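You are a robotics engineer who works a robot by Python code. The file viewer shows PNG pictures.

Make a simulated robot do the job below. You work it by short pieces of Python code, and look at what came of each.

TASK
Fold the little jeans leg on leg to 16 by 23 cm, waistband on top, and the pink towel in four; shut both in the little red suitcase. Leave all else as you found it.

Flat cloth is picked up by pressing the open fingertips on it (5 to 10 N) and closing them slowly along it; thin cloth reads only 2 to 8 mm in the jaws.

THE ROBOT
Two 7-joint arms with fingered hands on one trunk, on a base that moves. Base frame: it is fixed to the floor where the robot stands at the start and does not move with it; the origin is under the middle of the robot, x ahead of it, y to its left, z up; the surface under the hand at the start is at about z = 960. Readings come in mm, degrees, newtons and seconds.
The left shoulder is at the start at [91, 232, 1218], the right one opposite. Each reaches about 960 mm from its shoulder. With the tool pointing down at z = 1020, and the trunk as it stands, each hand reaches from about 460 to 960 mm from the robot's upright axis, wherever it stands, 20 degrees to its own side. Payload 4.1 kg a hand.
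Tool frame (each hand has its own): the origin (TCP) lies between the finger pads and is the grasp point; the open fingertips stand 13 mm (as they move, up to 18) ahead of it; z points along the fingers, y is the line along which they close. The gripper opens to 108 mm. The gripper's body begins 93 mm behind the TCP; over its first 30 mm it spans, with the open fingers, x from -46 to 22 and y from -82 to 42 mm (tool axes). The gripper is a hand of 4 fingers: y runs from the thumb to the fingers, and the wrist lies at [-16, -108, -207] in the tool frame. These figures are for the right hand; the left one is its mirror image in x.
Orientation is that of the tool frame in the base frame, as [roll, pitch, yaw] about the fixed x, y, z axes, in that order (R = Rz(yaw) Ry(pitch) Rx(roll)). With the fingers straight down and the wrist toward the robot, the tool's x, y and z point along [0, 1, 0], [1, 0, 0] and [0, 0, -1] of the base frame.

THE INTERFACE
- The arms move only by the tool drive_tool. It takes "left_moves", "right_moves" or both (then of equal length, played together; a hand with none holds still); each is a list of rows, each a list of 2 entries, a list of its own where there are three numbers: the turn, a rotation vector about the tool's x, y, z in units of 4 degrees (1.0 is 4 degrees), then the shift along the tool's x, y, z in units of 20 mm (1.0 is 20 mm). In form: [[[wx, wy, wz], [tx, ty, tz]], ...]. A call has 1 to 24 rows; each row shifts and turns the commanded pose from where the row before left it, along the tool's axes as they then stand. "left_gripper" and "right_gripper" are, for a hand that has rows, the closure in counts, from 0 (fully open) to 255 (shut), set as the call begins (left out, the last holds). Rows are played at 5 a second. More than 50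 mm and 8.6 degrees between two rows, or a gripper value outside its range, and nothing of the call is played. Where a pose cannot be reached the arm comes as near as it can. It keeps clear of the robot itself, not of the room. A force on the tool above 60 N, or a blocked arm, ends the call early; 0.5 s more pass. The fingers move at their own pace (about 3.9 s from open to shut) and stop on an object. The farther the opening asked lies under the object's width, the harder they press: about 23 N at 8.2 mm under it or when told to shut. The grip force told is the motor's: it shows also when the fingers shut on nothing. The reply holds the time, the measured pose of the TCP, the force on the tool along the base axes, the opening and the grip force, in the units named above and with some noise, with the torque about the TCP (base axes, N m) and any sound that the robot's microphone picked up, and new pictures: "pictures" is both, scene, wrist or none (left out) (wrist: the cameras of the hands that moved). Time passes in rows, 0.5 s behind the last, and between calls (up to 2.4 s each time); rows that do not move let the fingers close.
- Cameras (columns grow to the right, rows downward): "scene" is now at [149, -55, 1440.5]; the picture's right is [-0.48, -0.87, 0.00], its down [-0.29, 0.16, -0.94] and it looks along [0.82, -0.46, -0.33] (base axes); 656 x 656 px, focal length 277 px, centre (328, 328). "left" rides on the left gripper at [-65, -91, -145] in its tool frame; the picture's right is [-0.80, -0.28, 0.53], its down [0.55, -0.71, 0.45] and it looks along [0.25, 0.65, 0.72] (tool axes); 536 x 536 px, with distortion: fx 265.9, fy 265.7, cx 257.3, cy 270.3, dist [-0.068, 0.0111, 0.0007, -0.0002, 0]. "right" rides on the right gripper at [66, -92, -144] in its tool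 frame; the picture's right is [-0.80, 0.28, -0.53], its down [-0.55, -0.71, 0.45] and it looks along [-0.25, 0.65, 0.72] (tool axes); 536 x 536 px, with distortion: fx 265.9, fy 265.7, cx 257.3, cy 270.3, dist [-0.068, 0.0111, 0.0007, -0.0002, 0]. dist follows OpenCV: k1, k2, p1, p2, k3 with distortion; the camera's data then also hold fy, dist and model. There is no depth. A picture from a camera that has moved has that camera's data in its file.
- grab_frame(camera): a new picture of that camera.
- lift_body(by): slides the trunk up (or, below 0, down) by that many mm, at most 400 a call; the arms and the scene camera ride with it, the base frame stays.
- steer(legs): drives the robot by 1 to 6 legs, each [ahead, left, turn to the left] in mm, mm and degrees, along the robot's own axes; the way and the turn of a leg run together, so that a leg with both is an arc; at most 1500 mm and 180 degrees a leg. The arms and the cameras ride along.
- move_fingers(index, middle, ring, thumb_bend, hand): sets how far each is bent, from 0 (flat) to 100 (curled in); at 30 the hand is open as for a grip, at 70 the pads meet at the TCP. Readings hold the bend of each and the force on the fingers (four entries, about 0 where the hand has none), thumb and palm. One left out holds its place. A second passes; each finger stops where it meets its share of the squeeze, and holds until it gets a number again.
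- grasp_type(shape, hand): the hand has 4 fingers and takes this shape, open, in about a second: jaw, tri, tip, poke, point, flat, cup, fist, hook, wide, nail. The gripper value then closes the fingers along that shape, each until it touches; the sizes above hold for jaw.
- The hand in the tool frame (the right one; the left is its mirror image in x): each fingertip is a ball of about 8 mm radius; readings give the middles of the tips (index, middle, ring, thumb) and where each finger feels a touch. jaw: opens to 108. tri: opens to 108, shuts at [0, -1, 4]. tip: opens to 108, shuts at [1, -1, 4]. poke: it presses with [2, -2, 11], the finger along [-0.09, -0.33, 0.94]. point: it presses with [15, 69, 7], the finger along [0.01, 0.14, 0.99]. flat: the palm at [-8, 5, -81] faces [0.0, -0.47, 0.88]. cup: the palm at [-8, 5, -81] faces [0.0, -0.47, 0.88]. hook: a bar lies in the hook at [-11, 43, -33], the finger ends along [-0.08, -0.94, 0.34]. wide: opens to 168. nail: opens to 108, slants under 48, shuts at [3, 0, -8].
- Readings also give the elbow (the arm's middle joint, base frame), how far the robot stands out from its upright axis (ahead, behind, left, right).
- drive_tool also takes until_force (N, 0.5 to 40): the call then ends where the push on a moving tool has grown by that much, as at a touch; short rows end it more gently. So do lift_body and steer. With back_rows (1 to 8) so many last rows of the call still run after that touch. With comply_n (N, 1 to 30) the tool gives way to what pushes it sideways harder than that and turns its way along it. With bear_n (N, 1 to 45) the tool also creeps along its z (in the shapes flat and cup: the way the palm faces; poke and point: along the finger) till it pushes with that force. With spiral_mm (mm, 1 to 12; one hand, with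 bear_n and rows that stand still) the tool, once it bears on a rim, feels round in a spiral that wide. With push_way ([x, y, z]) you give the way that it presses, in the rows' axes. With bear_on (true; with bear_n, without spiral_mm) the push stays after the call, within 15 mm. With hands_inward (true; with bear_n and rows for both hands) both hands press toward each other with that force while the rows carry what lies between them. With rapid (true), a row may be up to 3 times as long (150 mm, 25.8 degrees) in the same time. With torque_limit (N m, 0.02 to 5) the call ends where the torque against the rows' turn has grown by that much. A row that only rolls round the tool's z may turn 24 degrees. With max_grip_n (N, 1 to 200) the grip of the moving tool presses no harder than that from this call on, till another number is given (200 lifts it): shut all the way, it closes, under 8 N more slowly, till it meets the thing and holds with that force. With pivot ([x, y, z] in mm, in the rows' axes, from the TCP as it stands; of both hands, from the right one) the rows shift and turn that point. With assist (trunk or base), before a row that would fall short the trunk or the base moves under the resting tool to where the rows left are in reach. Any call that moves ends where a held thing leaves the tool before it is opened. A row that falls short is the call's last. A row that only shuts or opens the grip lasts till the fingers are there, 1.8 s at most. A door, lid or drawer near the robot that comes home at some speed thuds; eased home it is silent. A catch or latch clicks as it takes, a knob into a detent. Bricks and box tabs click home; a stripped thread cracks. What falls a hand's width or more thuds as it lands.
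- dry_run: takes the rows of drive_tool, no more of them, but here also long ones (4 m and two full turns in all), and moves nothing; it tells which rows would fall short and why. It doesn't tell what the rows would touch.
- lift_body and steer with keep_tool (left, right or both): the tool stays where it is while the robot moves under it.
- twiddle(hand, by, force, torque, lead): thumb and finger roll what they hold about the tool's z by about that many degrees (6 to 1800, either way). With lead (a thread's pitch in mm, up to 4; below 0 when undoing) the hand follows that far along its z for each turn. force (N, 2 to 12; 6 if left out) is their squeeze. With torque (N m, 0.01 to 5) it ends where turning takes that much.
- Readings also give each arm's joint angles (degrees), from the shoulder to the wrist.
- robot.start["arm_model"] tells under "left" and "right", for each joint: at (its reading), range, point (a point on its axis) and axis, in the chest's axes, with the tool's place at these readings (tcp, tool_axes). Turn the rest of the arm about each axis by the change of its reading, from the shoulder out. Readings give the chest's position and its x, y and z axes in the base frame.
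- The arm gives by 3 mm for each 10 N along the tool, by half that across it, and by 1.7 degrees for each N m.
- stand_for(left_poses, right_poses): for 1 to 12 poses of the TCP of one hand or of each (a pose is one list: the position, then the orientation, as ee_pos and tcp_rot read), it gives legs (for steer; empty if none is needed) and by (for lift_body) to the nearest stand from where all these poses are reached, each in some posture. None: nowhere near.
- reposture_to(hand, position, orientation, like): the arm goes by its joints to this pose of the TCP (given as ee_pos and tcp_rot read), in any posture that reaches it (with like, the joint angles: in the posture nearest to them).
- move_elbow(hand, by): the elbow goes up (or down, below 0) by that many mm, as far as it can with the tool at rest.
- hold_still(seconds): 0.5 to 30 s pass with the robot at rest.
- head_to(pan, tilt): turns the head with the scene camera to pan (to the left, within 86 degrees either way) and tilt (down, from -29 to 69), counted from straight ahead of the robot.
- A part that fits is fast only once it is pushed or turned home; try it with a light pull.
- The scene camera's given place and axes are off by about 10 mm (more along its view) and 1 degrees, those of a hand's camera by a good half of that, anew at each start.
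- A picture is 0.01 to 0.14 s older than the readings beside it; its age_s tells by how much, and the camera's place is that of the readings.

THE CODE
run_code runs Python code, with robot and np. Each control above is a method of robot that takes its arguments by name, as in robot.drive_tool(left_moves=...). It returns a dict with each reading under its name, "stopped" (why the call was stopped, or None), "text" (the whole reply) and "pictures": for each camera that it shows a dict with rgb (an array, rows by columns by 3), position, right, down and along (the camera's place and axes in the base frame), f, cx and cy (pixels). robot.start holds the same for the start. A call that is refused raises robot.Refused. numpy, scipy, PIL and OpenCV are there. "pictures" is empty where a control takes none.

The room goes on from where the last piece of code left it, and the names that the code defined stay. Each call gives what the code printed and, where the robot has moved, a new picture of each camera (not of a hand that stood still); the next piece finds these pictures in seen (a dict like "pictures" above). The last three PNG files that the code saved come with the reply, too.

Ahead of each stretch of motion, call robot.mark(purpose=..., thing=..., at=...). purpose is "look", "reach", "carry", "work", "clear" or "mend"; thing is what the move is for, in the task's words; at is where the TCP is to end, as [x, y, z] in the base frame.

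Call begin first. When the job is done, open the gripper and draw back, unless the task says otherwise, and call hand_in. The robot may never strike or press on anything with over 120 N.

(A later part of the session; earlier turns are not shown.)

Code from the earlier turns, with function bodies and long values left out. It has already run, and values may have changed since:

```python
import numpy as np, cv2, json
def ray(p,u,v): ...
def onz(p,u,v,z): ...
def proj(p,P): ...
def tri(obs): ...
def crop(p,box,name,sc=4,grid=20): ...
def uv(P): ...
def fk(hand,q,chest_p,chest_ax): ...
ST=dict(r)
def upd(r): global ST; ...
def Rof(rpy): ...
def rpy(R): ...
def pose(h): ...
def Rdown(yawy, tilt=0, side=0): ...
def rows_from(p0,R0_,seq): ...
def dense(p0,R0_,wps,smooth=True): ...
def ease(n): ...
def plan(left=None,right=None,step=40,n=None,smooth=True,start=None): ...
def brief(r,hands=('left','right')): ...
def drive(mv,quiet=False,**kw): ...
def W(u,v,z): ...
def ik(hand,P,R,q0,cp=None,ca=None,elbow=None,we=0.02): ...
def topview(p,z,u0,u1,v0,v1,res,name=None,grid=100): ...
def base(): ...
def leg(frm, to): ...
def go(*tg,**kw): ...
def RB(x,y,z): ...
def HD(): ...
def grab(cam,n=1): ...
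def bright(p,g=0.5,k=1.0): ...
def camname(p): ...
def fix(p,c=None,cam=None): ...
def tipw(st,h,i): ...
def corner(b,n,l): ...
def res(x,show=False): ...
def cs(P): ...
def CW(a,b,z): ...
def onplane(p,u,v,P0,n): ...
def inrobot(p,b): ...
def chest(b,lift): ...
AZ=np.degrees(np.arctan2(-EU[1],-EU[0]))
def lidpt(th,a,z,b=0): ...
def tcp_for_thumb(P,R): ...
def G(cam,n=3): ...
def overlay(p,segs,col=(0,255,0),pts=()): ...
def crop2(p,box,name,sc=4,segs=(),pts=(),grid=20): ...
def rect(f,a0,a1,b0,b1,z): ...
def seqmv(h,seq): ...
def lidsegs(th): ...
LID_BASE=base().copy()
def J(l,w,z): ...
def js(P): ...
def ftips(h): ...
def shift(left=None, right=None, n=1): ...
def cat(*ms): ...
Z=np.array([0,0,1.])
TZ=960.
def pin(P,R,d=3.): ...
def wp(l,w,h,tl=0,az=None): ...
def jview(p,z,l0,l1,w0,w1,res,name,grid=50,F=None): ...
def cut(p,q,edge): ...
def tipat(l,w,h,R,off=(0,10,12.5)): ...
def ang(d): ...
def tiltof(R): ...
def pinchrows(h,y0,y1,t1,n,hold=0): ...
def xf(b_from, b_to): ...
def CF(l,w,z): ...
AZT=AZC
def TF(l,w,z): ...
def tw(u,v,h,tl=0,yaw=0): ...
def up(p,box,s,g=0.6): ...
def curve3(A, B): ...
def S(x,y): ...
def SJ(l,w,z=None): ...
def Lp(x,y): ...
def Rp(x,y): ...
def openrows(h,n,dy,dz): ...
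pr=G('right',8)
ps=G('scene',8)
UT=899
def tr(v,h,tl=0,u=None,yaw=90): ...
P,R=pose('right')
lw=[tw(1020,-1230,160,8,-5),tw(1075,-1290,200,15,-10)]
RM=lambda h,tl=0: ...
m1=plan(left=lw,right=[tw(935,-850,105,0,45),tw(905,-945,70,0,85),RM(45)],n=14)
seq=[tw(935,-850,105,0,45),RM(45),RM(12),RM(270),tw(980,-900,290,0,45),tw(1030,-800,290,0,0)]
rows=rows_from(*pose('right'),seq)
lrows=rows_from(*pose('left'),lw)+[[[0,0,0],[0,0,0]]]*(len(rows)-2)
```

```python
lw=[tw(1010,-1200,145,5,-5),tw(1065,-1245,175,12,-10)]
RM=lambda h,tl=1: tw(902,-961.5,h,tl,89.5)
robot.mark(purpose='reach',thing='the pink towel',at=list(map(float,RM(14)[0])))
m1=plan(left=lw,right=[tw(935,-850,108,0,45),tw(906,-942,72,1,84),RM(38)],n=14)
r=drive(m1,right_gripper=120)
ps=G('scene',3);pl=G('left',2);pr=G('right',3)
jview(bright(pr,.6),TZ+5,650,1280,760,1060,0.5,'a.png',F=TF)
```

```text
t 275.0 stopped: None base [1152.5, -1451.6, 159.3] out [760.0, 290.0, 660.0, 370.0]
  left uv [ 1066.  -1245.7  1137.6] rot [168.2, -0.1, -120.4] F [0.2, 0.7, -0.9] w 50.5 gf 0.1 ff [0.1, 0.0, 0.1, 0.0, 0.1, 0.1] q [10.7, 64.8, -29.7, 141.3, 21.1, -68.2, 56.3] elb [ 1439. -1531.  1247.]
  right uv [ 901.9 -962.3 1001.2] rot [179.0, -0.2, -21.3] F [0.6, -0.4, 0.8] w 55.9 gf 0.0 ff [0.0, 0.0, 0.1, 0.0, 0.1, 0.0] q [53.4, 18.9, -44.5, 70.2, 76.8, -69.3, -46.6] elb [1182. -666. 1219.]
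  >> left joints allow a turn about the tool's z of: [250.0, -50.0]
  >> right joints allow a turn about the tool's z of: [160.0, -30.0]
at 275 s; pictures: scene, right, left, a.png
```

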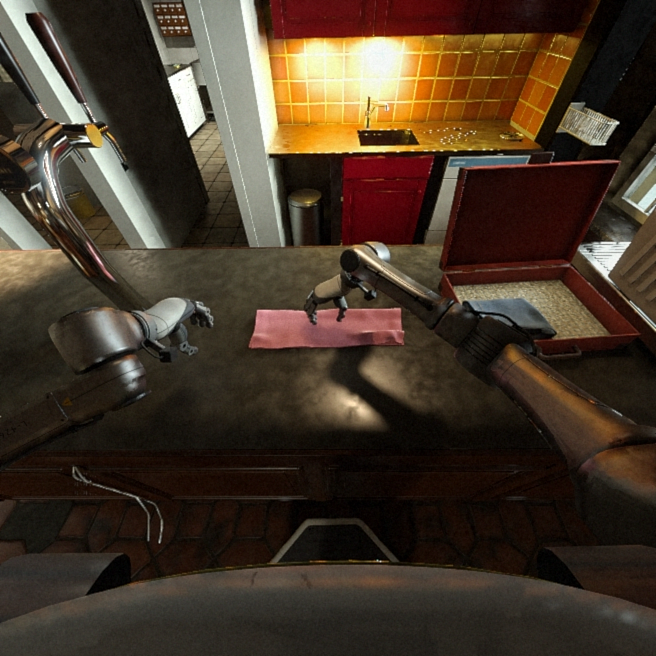

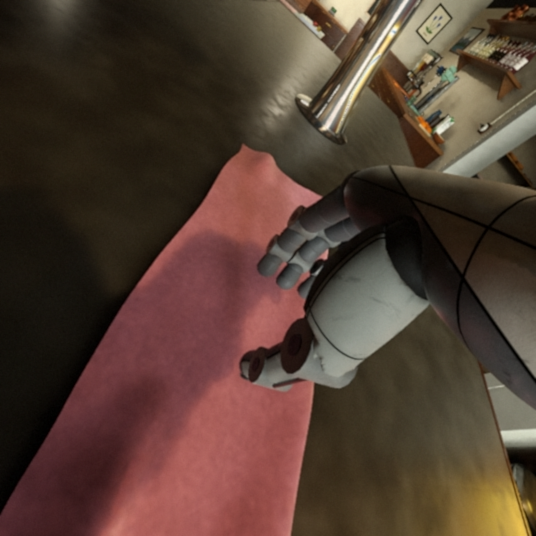

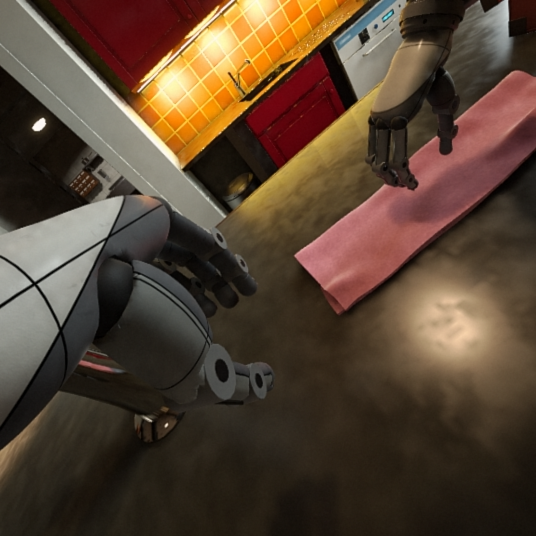

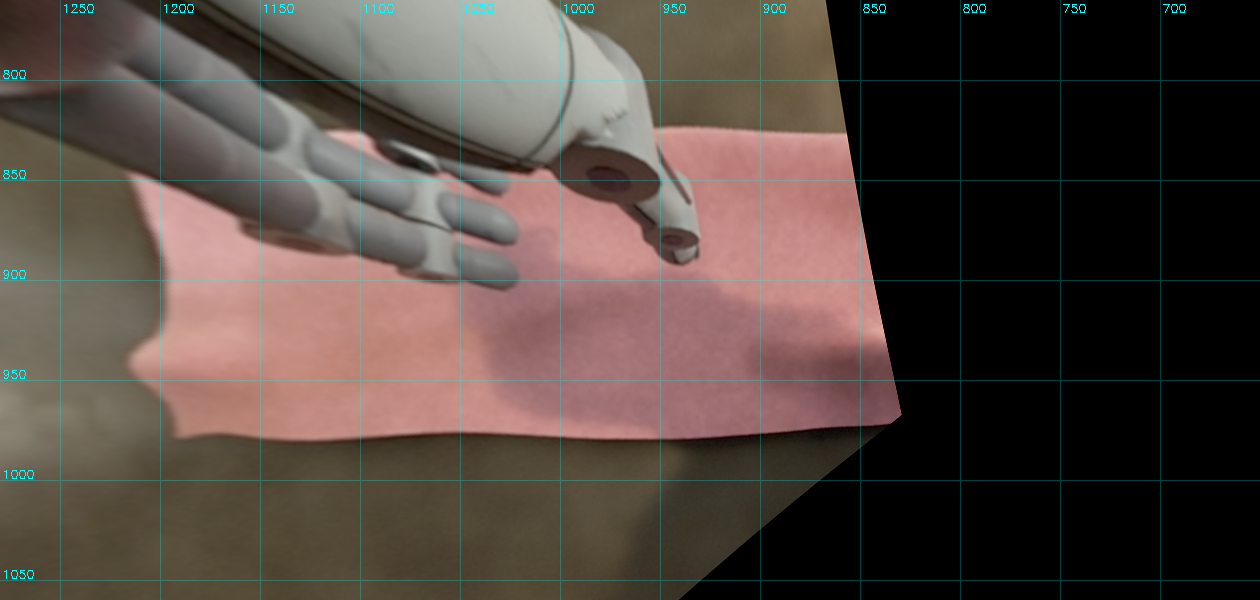

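```python
r=drive(plan(right=[tw(902,-961,18.5,1,90)],n=2))
r=drive(shift(right=Z*0,n=6),bear_n=8)
robot.mark(purpose='work',thing='the pink towel',at=list(map(float,RM(260)[0])))
r=drive(shift(right=Z*0,n=13),bear_n=8,right_gripper=255)
ps=G('scene',4);pl=G('left',3);pr=G('right',3)
jview(bright(ps,.6),TZ+5,650,1280,760,1060,0.5,'a.png',F=TF)
up(pr,(100,200,400,480),4,0.55).save('c.png')
up(pl,(280,50,536,330),4,0.55).save('b.png')
```

```text
t 275.8 stopped: None base [1152.5, -1451.6, 159.3] out [760.0, 290.0, 660.0, 370.0]
  right uv [ 902.  -961.1  981.1] rot [179.1, -0.3, -20.8] F [0.6, 0.5, 1.7] w 55.9 gf 0.0 ff [0.1, 0.1, 0.0, 0.0, 0.1, 0.1] q [52.9, 17.9, -44.9, 67.3, 77.0, -68.3, -49.5] elb [1184. -671. 1214.]
  >> right joints allow a turn about the tool's z of: [150.0, -30.0]
t 277.4 stopped: None base [1152.5, -1451.6, 159.3] out [760.0, 290.0, 660.0, 360.0]
  right uv [ 901.9 -961.7  977.6] rot [179.1, -0.2, -20.8] F [1.5, 0.8, 7.4] w 55.9 gf 0.1 ff [0.0, 0.0, 0.0, 0.1, 0.1, 0.0] q [52.9, 17.5, -45.0, 66.3, 77.0, -68.0, -50.1] elb [1184. -675. 1213.]
  >> right joints allow a turn about the tool's z of: [150.0, -30.0]
t 282.7 stopped: None base [1152.5, -1451.6, 159.3] out [760.0, 290.0, 660.0, 360.0]
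  right uv [ 901.7 -961.2  978.4] rot [179.2, 0.0, -20.5] F [0.5, 2.1, 7.3] w 0.0 gf 23.2 ff [0.1, 0.0, 0.0, 0.0, 0.0, 0.1] q [52.9, 17.5, -45.0, 66.6, 76.9, -68.1, -50.3] elb [1184. -674. 1213.]
  >> right joints allow a turn about the tool's z of: [150.0, -30.0]
at 283 s; pictures: scene, right, a.png, c.png, b.png
```

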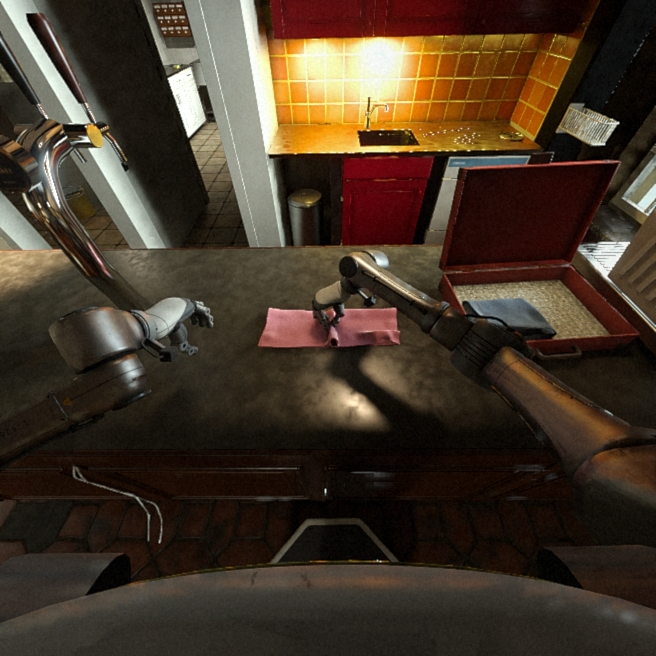

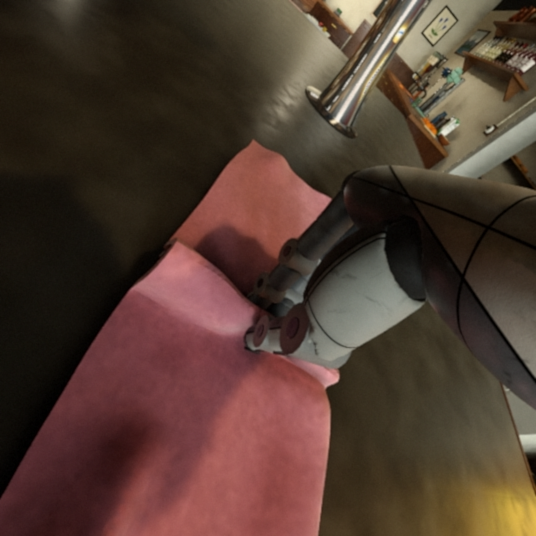

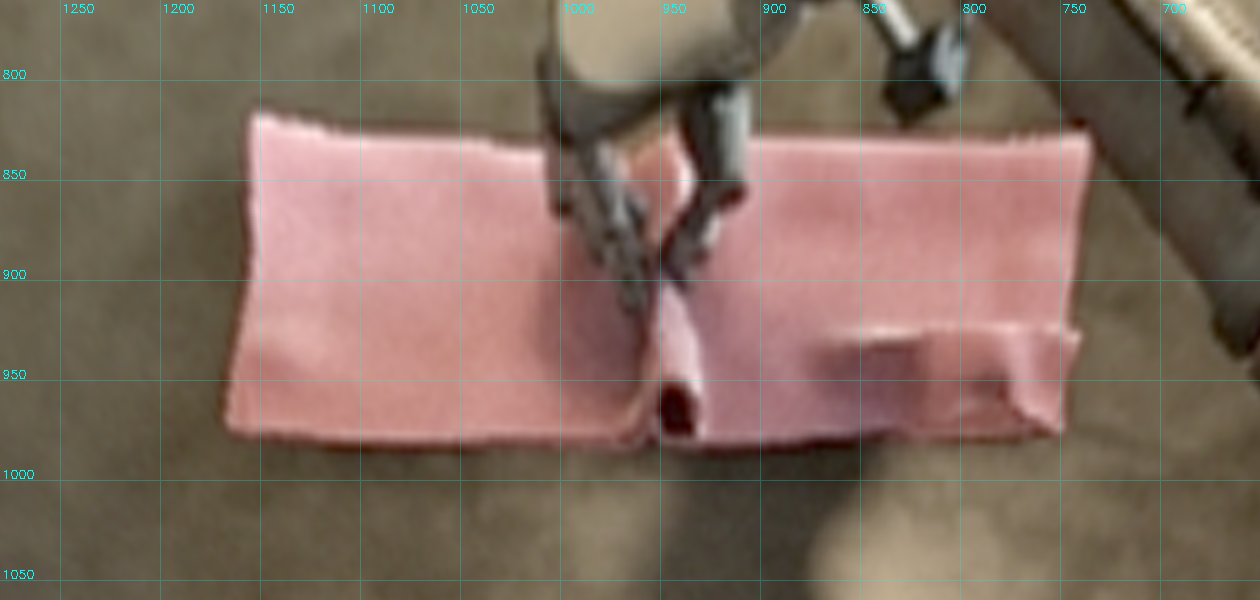

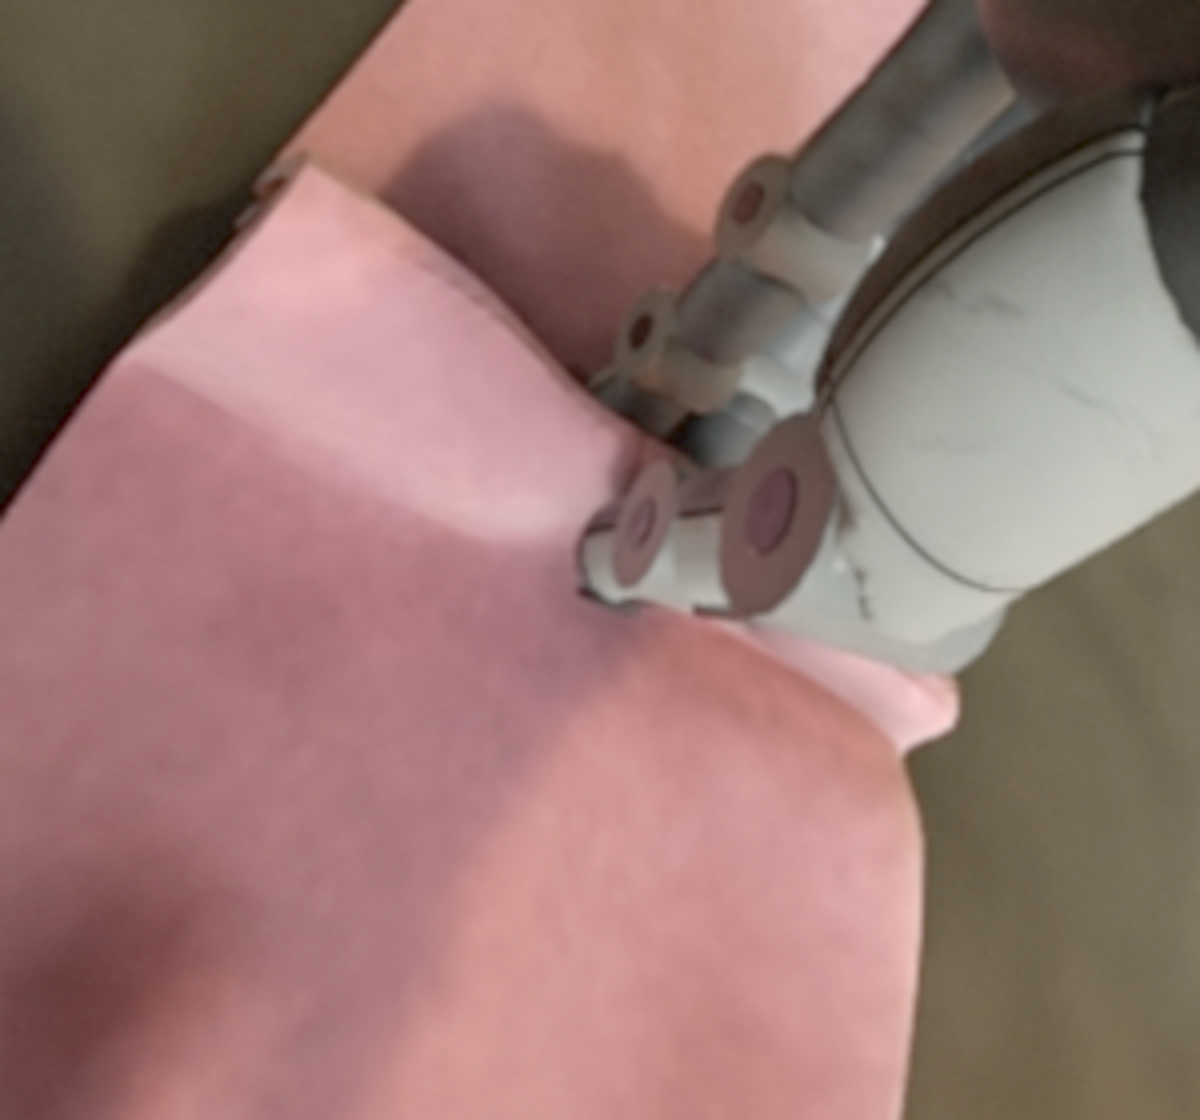

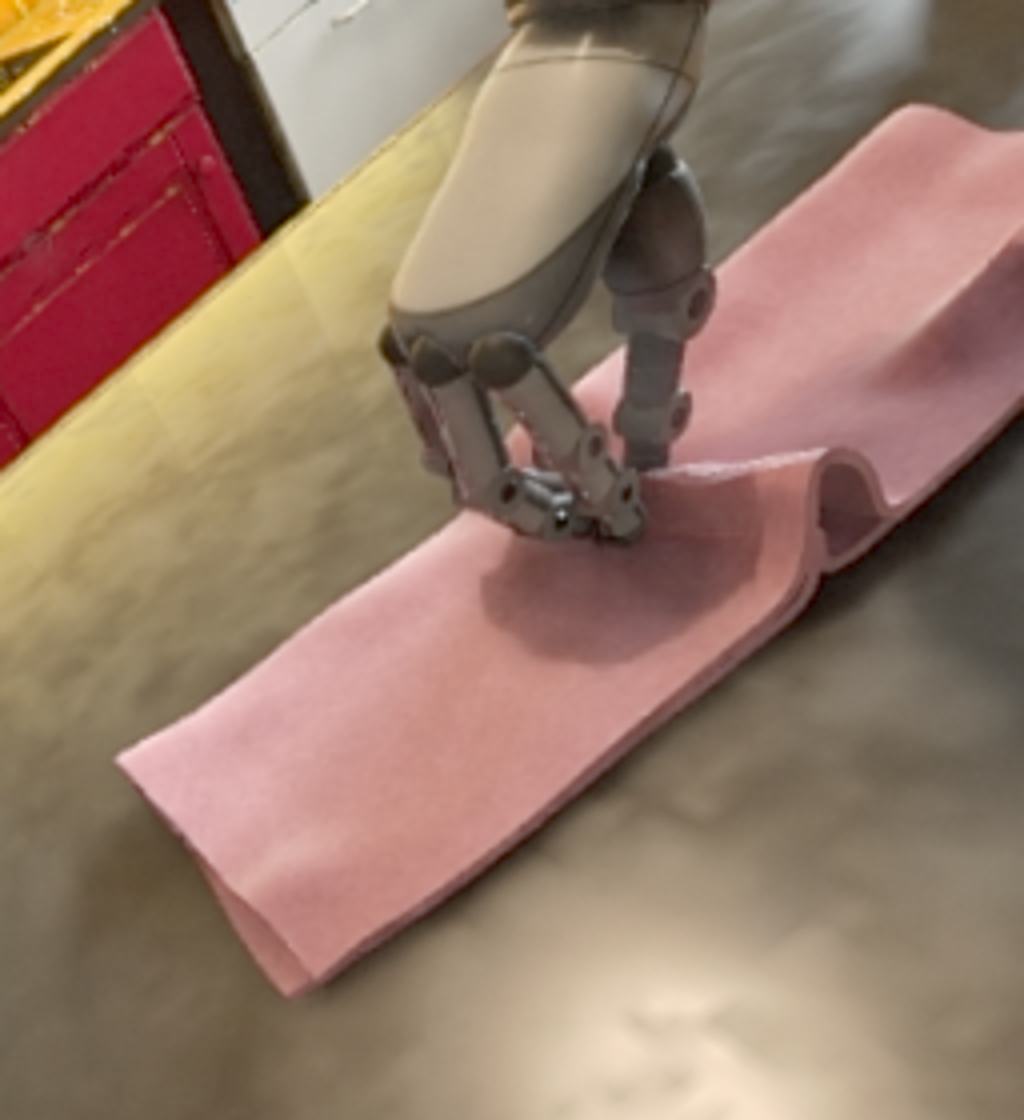

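```python
r=drive(plan(right=[tw(902,-961,85,1,90)],n=6))
ps=G('scene',4);pl=G('left',3);pr=G('right',3)
up(ps,(250,270,420,370),8,0.55).save('a.png')
up(pl,(280,20,536,320),4,0.55).save('b.png')
```

```text
t 285.1 stopped: None base [1152.5, -1451.6, 159.3] out [760.0, 290.0, 660.0, 380.0]
  right uv [ 902.7 -960.2 1044.5] rot [178.7, -0.2, -20.5] F [0.2, -0.2, -1.1] w 0.0 gf 23.2 ff [0.1, 0.1, 0.0, 0.0, 0.0, 0.0] q [54.9, 21.0, -42.7, 75.0, 77.9, -72.9, -43.4] elb [1175. -654. 1232.]
  >> right joints allow a turn about the tool's z of: [170.0, -40.0]
at 285 s; pictures: scene, right, a.png, b.png
```

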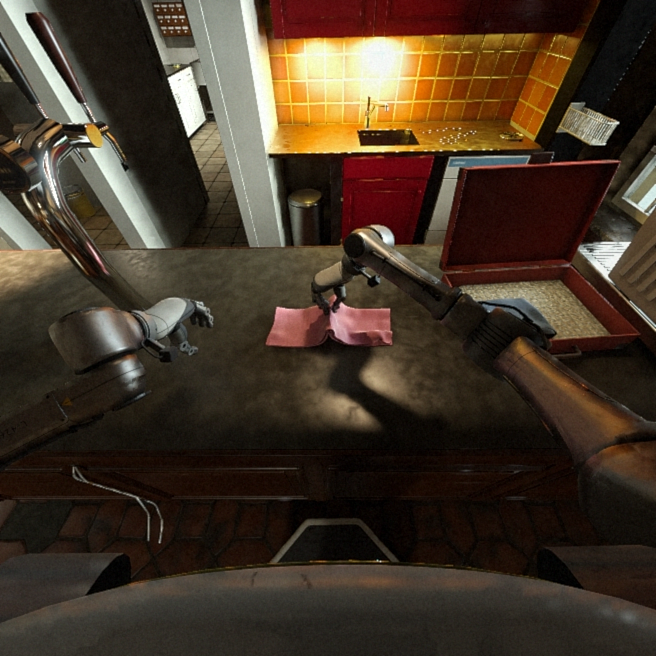

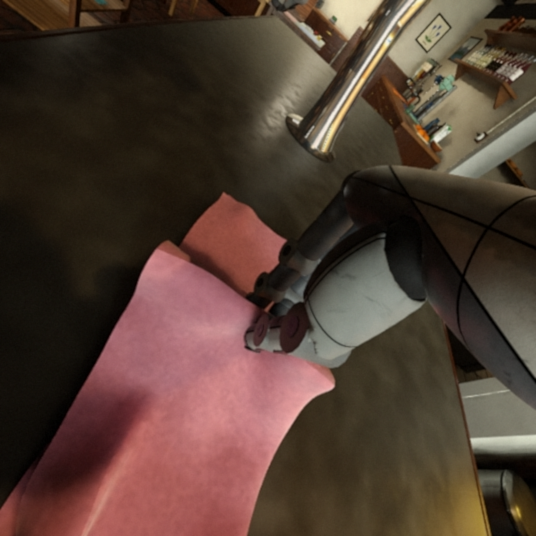

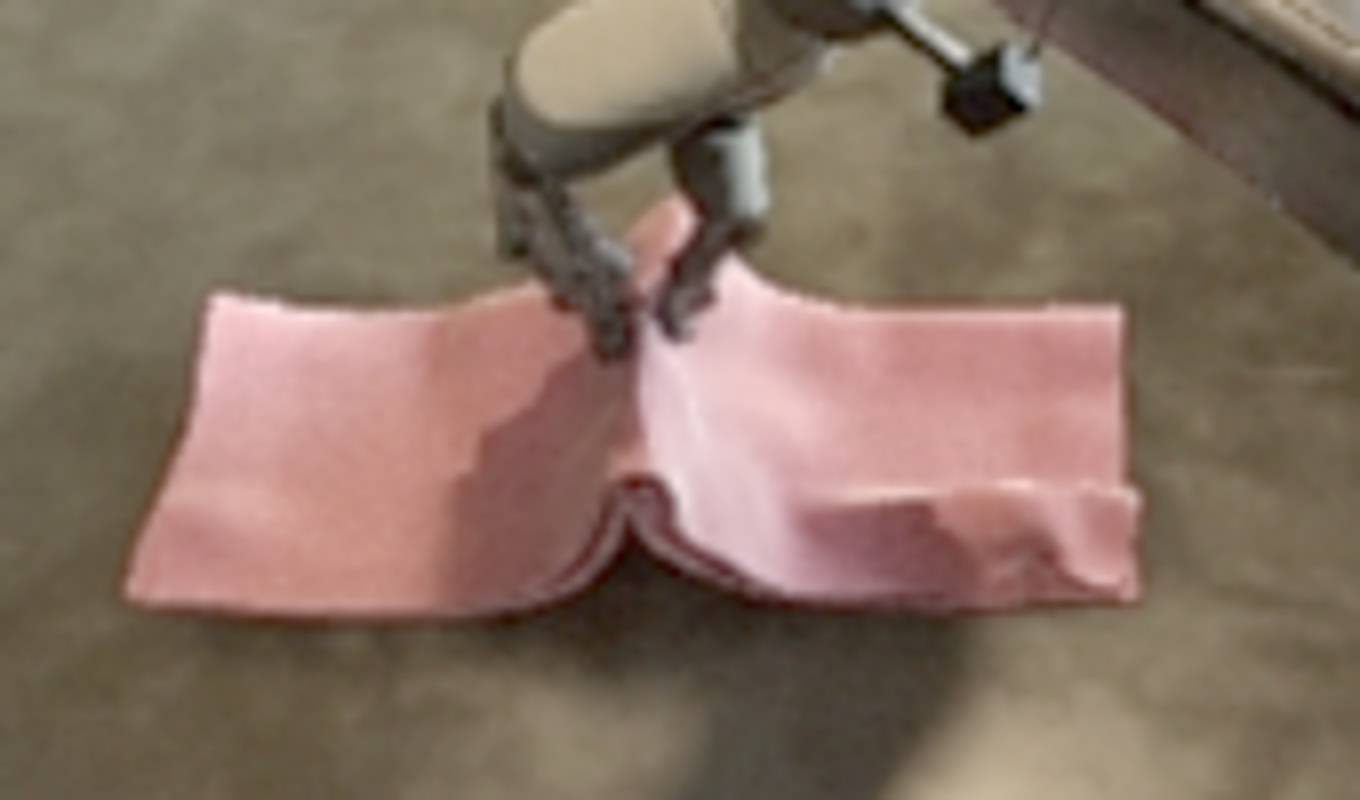

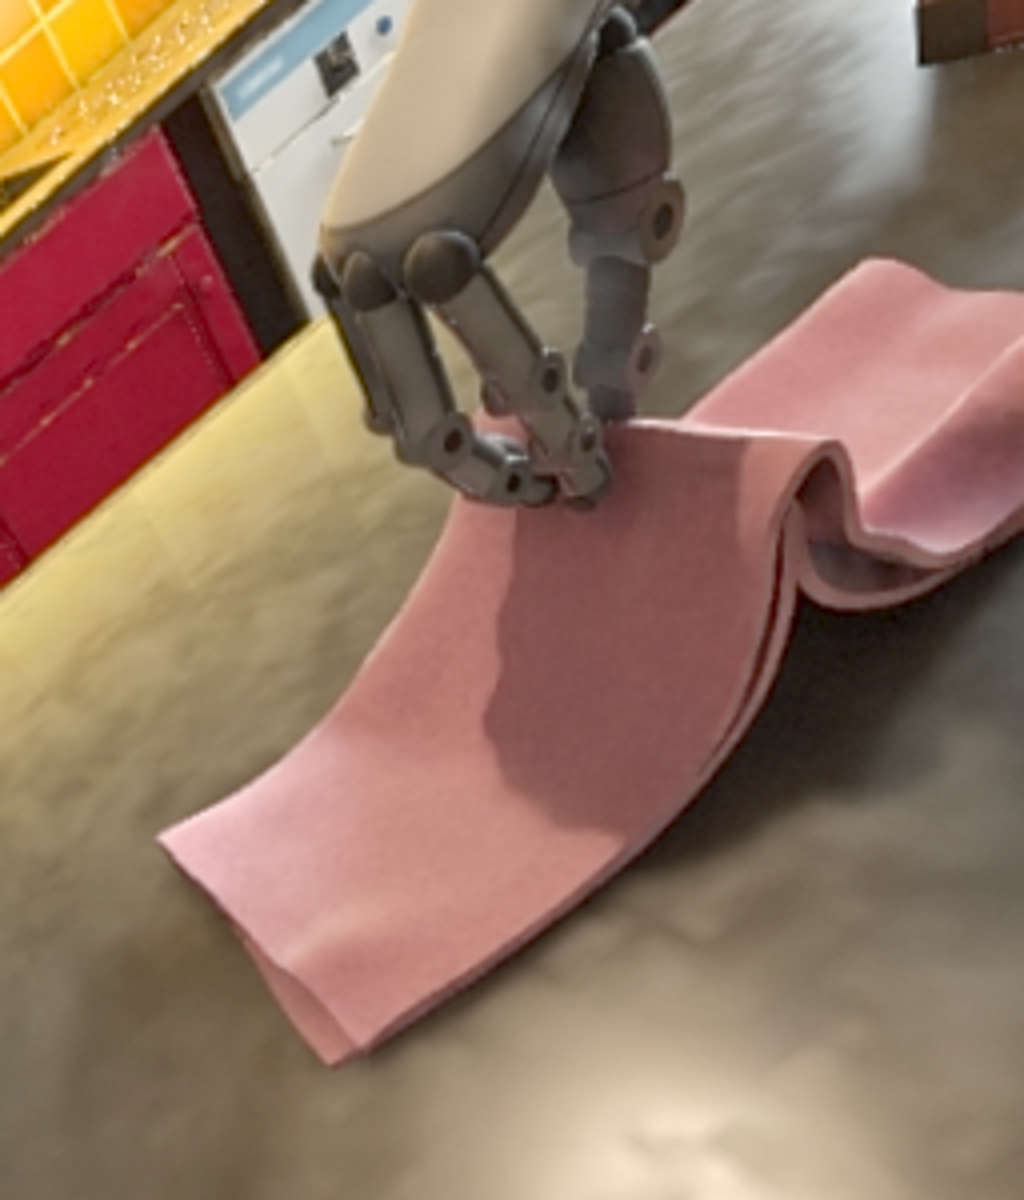

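```python
r=drive(plan(right=[tw(903,-960,262,1,90)],n=11))
ps=G('scene',4);pl=G('left',3);pr=G('right',3)
up(ps,(260,220,410,360),8,0.55).save('a.png')
up(pl,(260,0,536,300),4,0.55).save('b.png')
```

```text
t 287.8 stopped: None base [1152.5, -1451.6, 159.3] out [750.0, 290.0, 660.0, 390.0]
  right uv [ 903.1 -959.8 1224.5] rot [178.7, -0.2, -20.5] F [0.7, 0.4, -1.9] w 0.0 gf 22.7 ff [0.0, 0.0, 0.0, 0.1, 0.0, 0.0] q [65.9, 26.0, -36.0, 83.9, 84.7, -84.8, -30.7] elb [1142. -641. 1313.]
  >> right joints allow a turn about the tool's z of: [210.0, -60.0]
at 290 s; pictures: scene, right, a.png, b.png
```

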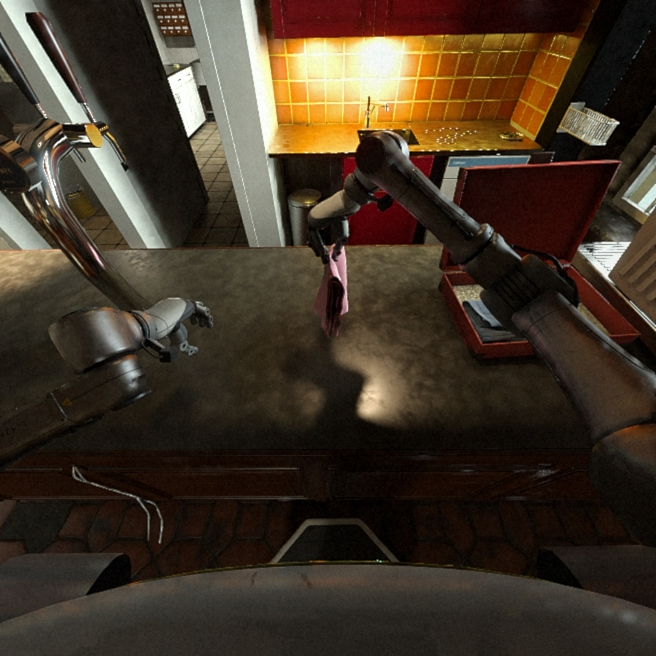

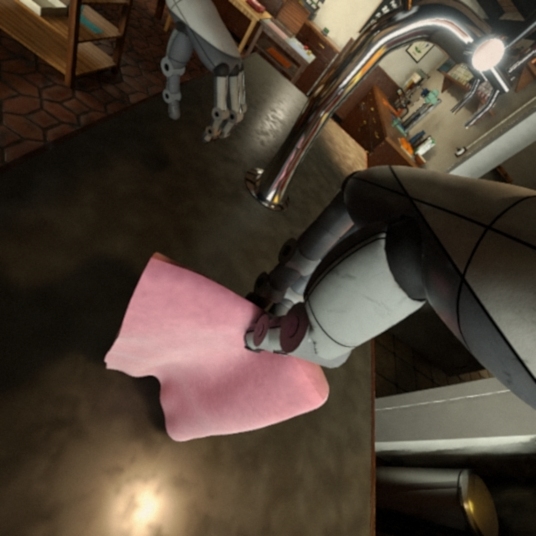

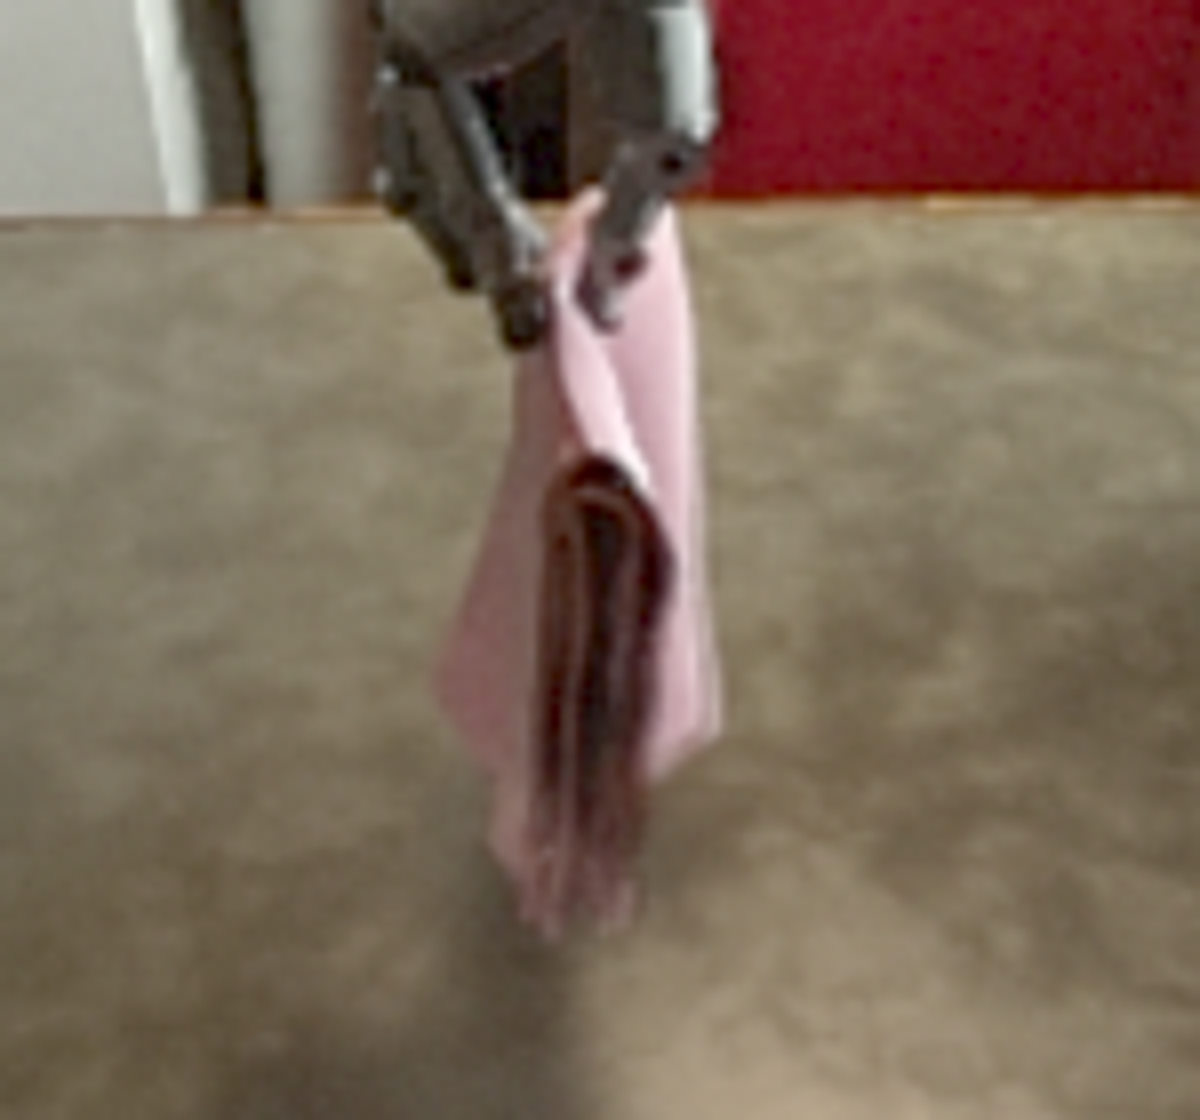

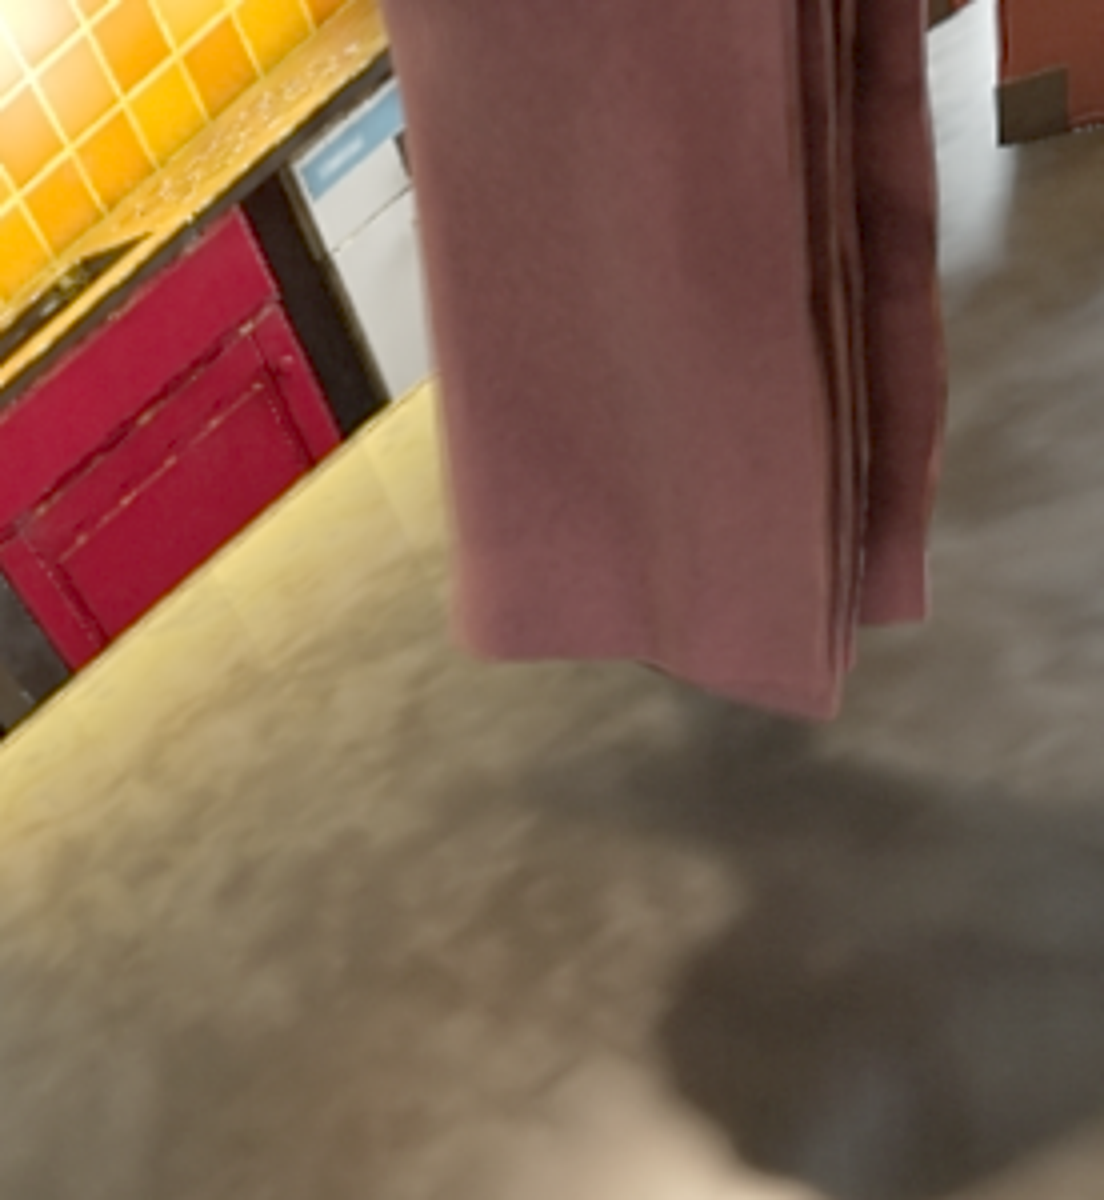

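```python
X,e=tri([(ps,260+550/8,220+935/8),(pl,260+832/4,718/4)]);print('bottom near corner',uv(X).round(0),np.round(e,1))
X,e=tri([(ps,260+432/8,220+680/8),(pl,260+480/4,658/4)]);print('bottom far corner',uv(X).round(0),np.round(e,1))
o,d=ray(ps,477,272);Wp=W(1073,-737,1285);t=(Wp-o)@d;print('wrist cyl',uv(o+d*t)-uv(Wp))
print(AZ,AZT,LID_BASE,uv(CW(0,124,965)),uv(CW(190,124,965)),uv(CW(-88,124,965)),uv(CW(0,219,965)))
# machine side in the scene picture
ps2=G('scene',6);up(ps2,(520,130,656,400),5,0.5).save('a.png')
```

```text
bottom near corner [ 953. -956.  978.] [2.1 2.1]
bottom far corner [  856. -1001.  1016.] [3.3 3.3]
wrist cyl [ 6.47 40.79 25.88]
163.0057967364728 159.4 [1581.44 -638.41  187.9 ] [ 852.14 -221.45  965.  ] [1041.76 -209.5   965.  ] [ 764.31 -226.99  965.  ] [ 846.16 -126.64  965.  ]
at 290 s; pictures: a.png
```

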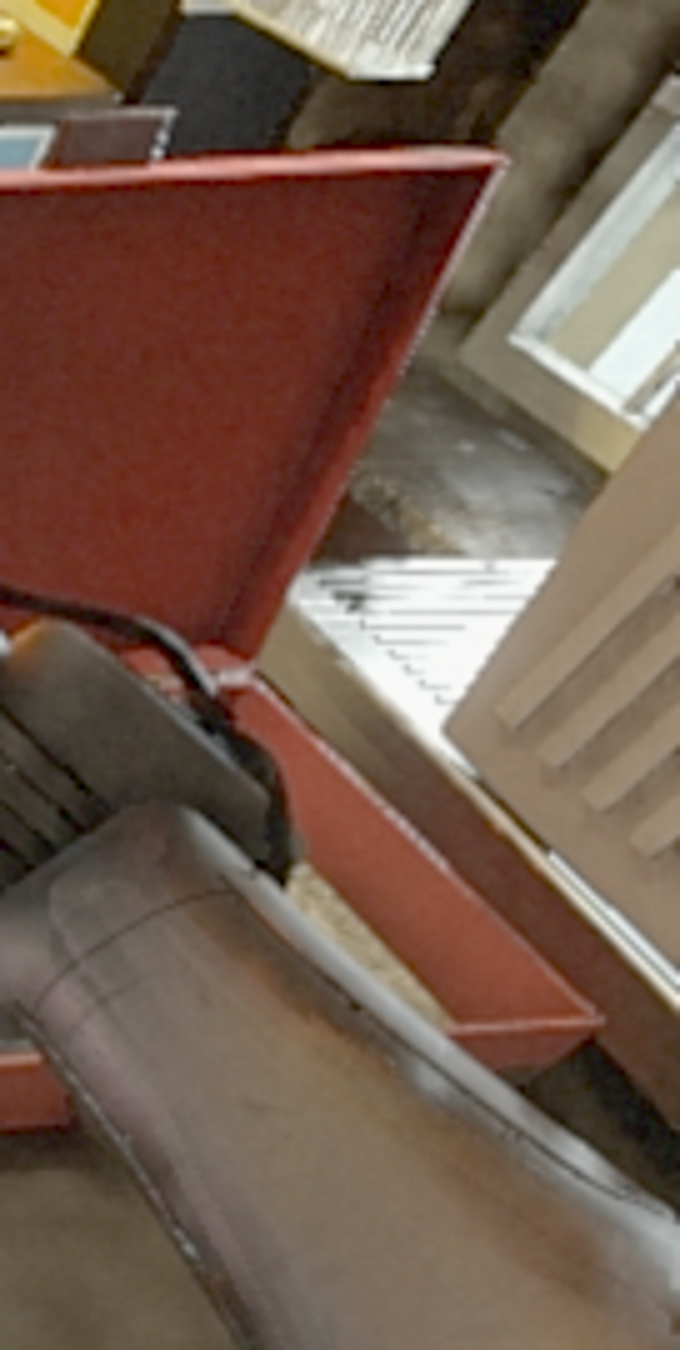

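```python
robot.mark(purpose='carry',thing='the pink towel',at=list(map(float,CW(-88,124,988))))
r=go(tuple(LID_BASE))
for h in ('left','right'):
    P,R=pose(h);print(h,uv(P).round(1),np.degrees(np.arctan2(R[1,1],R[0,1])).round(1))
print(uv(np.array(ST['right_elbow'])))
ps=G('scene',4)
jview(bright(ps,.6),TZ+8,-320,320,-260,260,0.6,'a.png',F=CF)
```

```text
[[ -13.34 -314.96    8.  ]]
base uv [1578.86 -638.95  188.5 ] stopped None out [750.0, 290.0, 660.0, 390.0]
left [ 1104.4 -1004.3  1137.5] 158.0
right [ 901.6 -745.  1224.6] -102.2
[1090.89 -395.46 1313.  ]
at 293 s; pictures: scene, right, left, a.png
```

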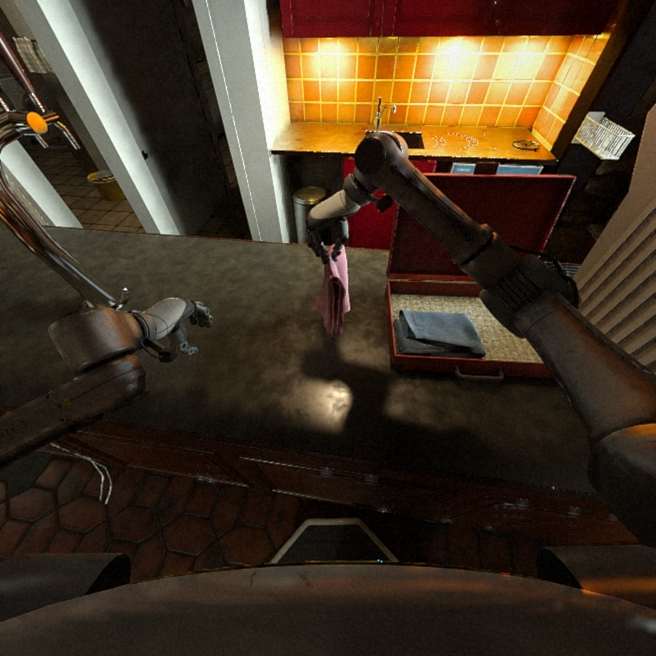

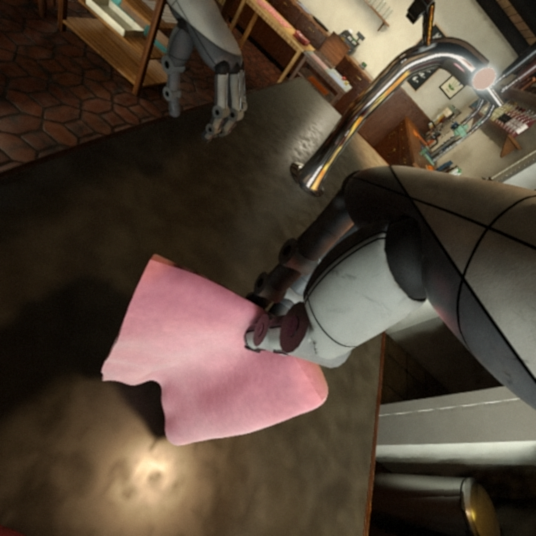

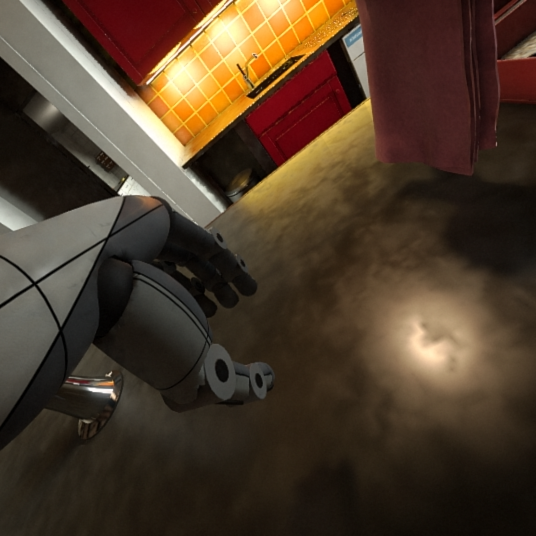

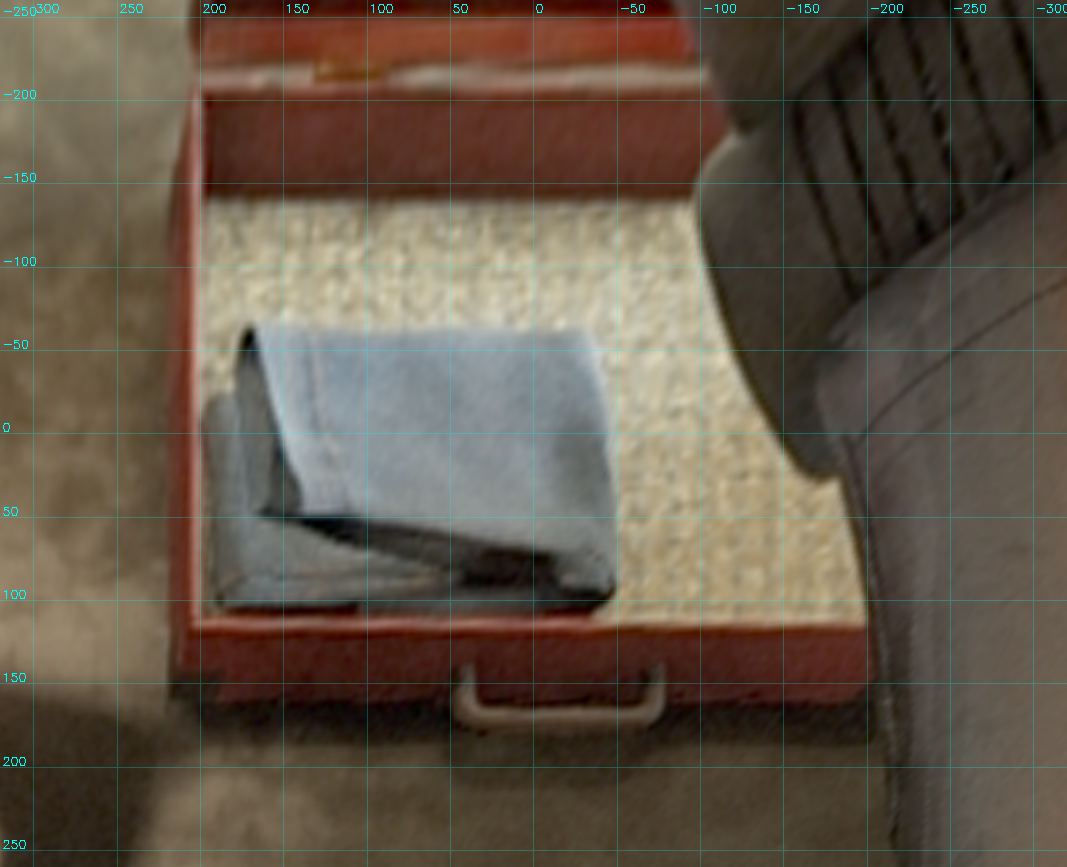

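```python
def cw(a,b,z,tl=0,yaw=0): return (CW(a,b,z),Rdown(AZ+yaw,tl))
print(cs(pose('right')[0]))
wp1=[cw(45,-330,1275,2,78),cw(110,-170,1292,3,45),cw(175,10,1285,4,14),cw(205,110,1262,4,2),cw(203,124,1250,4,0)]
mv1=plan(right=wp1,n=21)
print(robot.dry_run(**mv1)['text'][:400])
wp2=[cw(160,124,1205,3),cw(80,124,1165,0),cw(10,124,1103,-2),cw(-52,124,1042,-2),cw(-80,124,1005,0)]
seq=wp1+wp2+[cw(-90,124,985,0)]
print(robot.dry_run(right_moves=rows_from(*pose('right'),seq))['text'][:400])
q=np.array(ST['right_joint angles'])
for P,R in seq:
    q,e,pts=ik('right',P,R,q)
    print(cs(P).round(0),round(e,1),q.round(0),'elb',uv(pts[3]).round(0),'wr',uv(pts[5]).round(0))
```

```text
[  16.41 -401.65 1224.6 ]
every row is in reach
right fingertips at the last pose, as now bent (base frame): [[909.0, -573.0, 1246.0], [914.0, -555.0, 1245.0], [921.0, -539.0, 1249.0], [932.0, -571.0, 1245.0]]
every row is in reach
right fingertips at the last pose, as now bent (base frame): [[629.0, -488.0, 981.0], [634.0, -469.0, 980.0], [641.0, -454.0, 984.0], [652.0, -485.0, 981.0]]
[  45. -330. 1275.] 0.0 [ 60.  36. -30. 103.  80. -86.  -9.] elb [1107. -320. 1305.] wr [ 927. -555. 1478.]
[ 110. -170. 1292.] 0.0 [ 41.  51. -13. 130.  70. -92.  22.] elb [1193. -190. 1271.] wr [1047. -408. 1493.]
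[ 175.   10. 1285.] 0.0 [  16.   56.   16.  141.   63. -102.   32.] elb [1317. -120. 1228.] wr [1146. -272. 1484.]
[ 205.  110. 1262.] 0.0 [   3.   53.   30.  138.   58. -102.   27.] elb [1386. -110. 1202.] wr [1178. -195. 1461.]
[ 203.  124. 1250.] 0.0 [   1.   52.   30.  137.   56. -101.   25.] elb [1395. -113. 1195.] wr [1176. -185. 1449.]
[ 160.  124. 1205.] 0.0 [  4.  50.  21. 129.  49. -95.  23.] elb [1381. -127. 1181.] wr [1129. -188. 1406.]
[  80.  124. 1165.] 0.0 [ 14.  49.   9. 114.  44. -90.  19.] elb [1322. -149. 1185.] wr [1039. -194. 1372.]
[  10.  124. 1103.] 0.0 [ 22.  45.   1.  96.  39. -81.  14.] elb [1277. -182. 1182.] wr [ 962. -198. 1314.]
[ -52.  124. 1042.] 0.0 [ 29.  41.  -5.  77.  37. -70.   9.] elb [1234. -219. 1185.] wr [ 900. -202. 1253.]
[ -80.  124. 1005.] 0.0 [ 32.  38.  -7.  67.  36. -61.   5.] elb [1218. -239. 1185.] wr [ 879. -204. 1212.]
[-90. 124. 985.] 0.0 [ 34.  37.  -8.  61.  36. -58.   3.] elb [1208. -250. 1188.] wr [ 869. -204. 1192.]
at 296 s; pictures: scene
```

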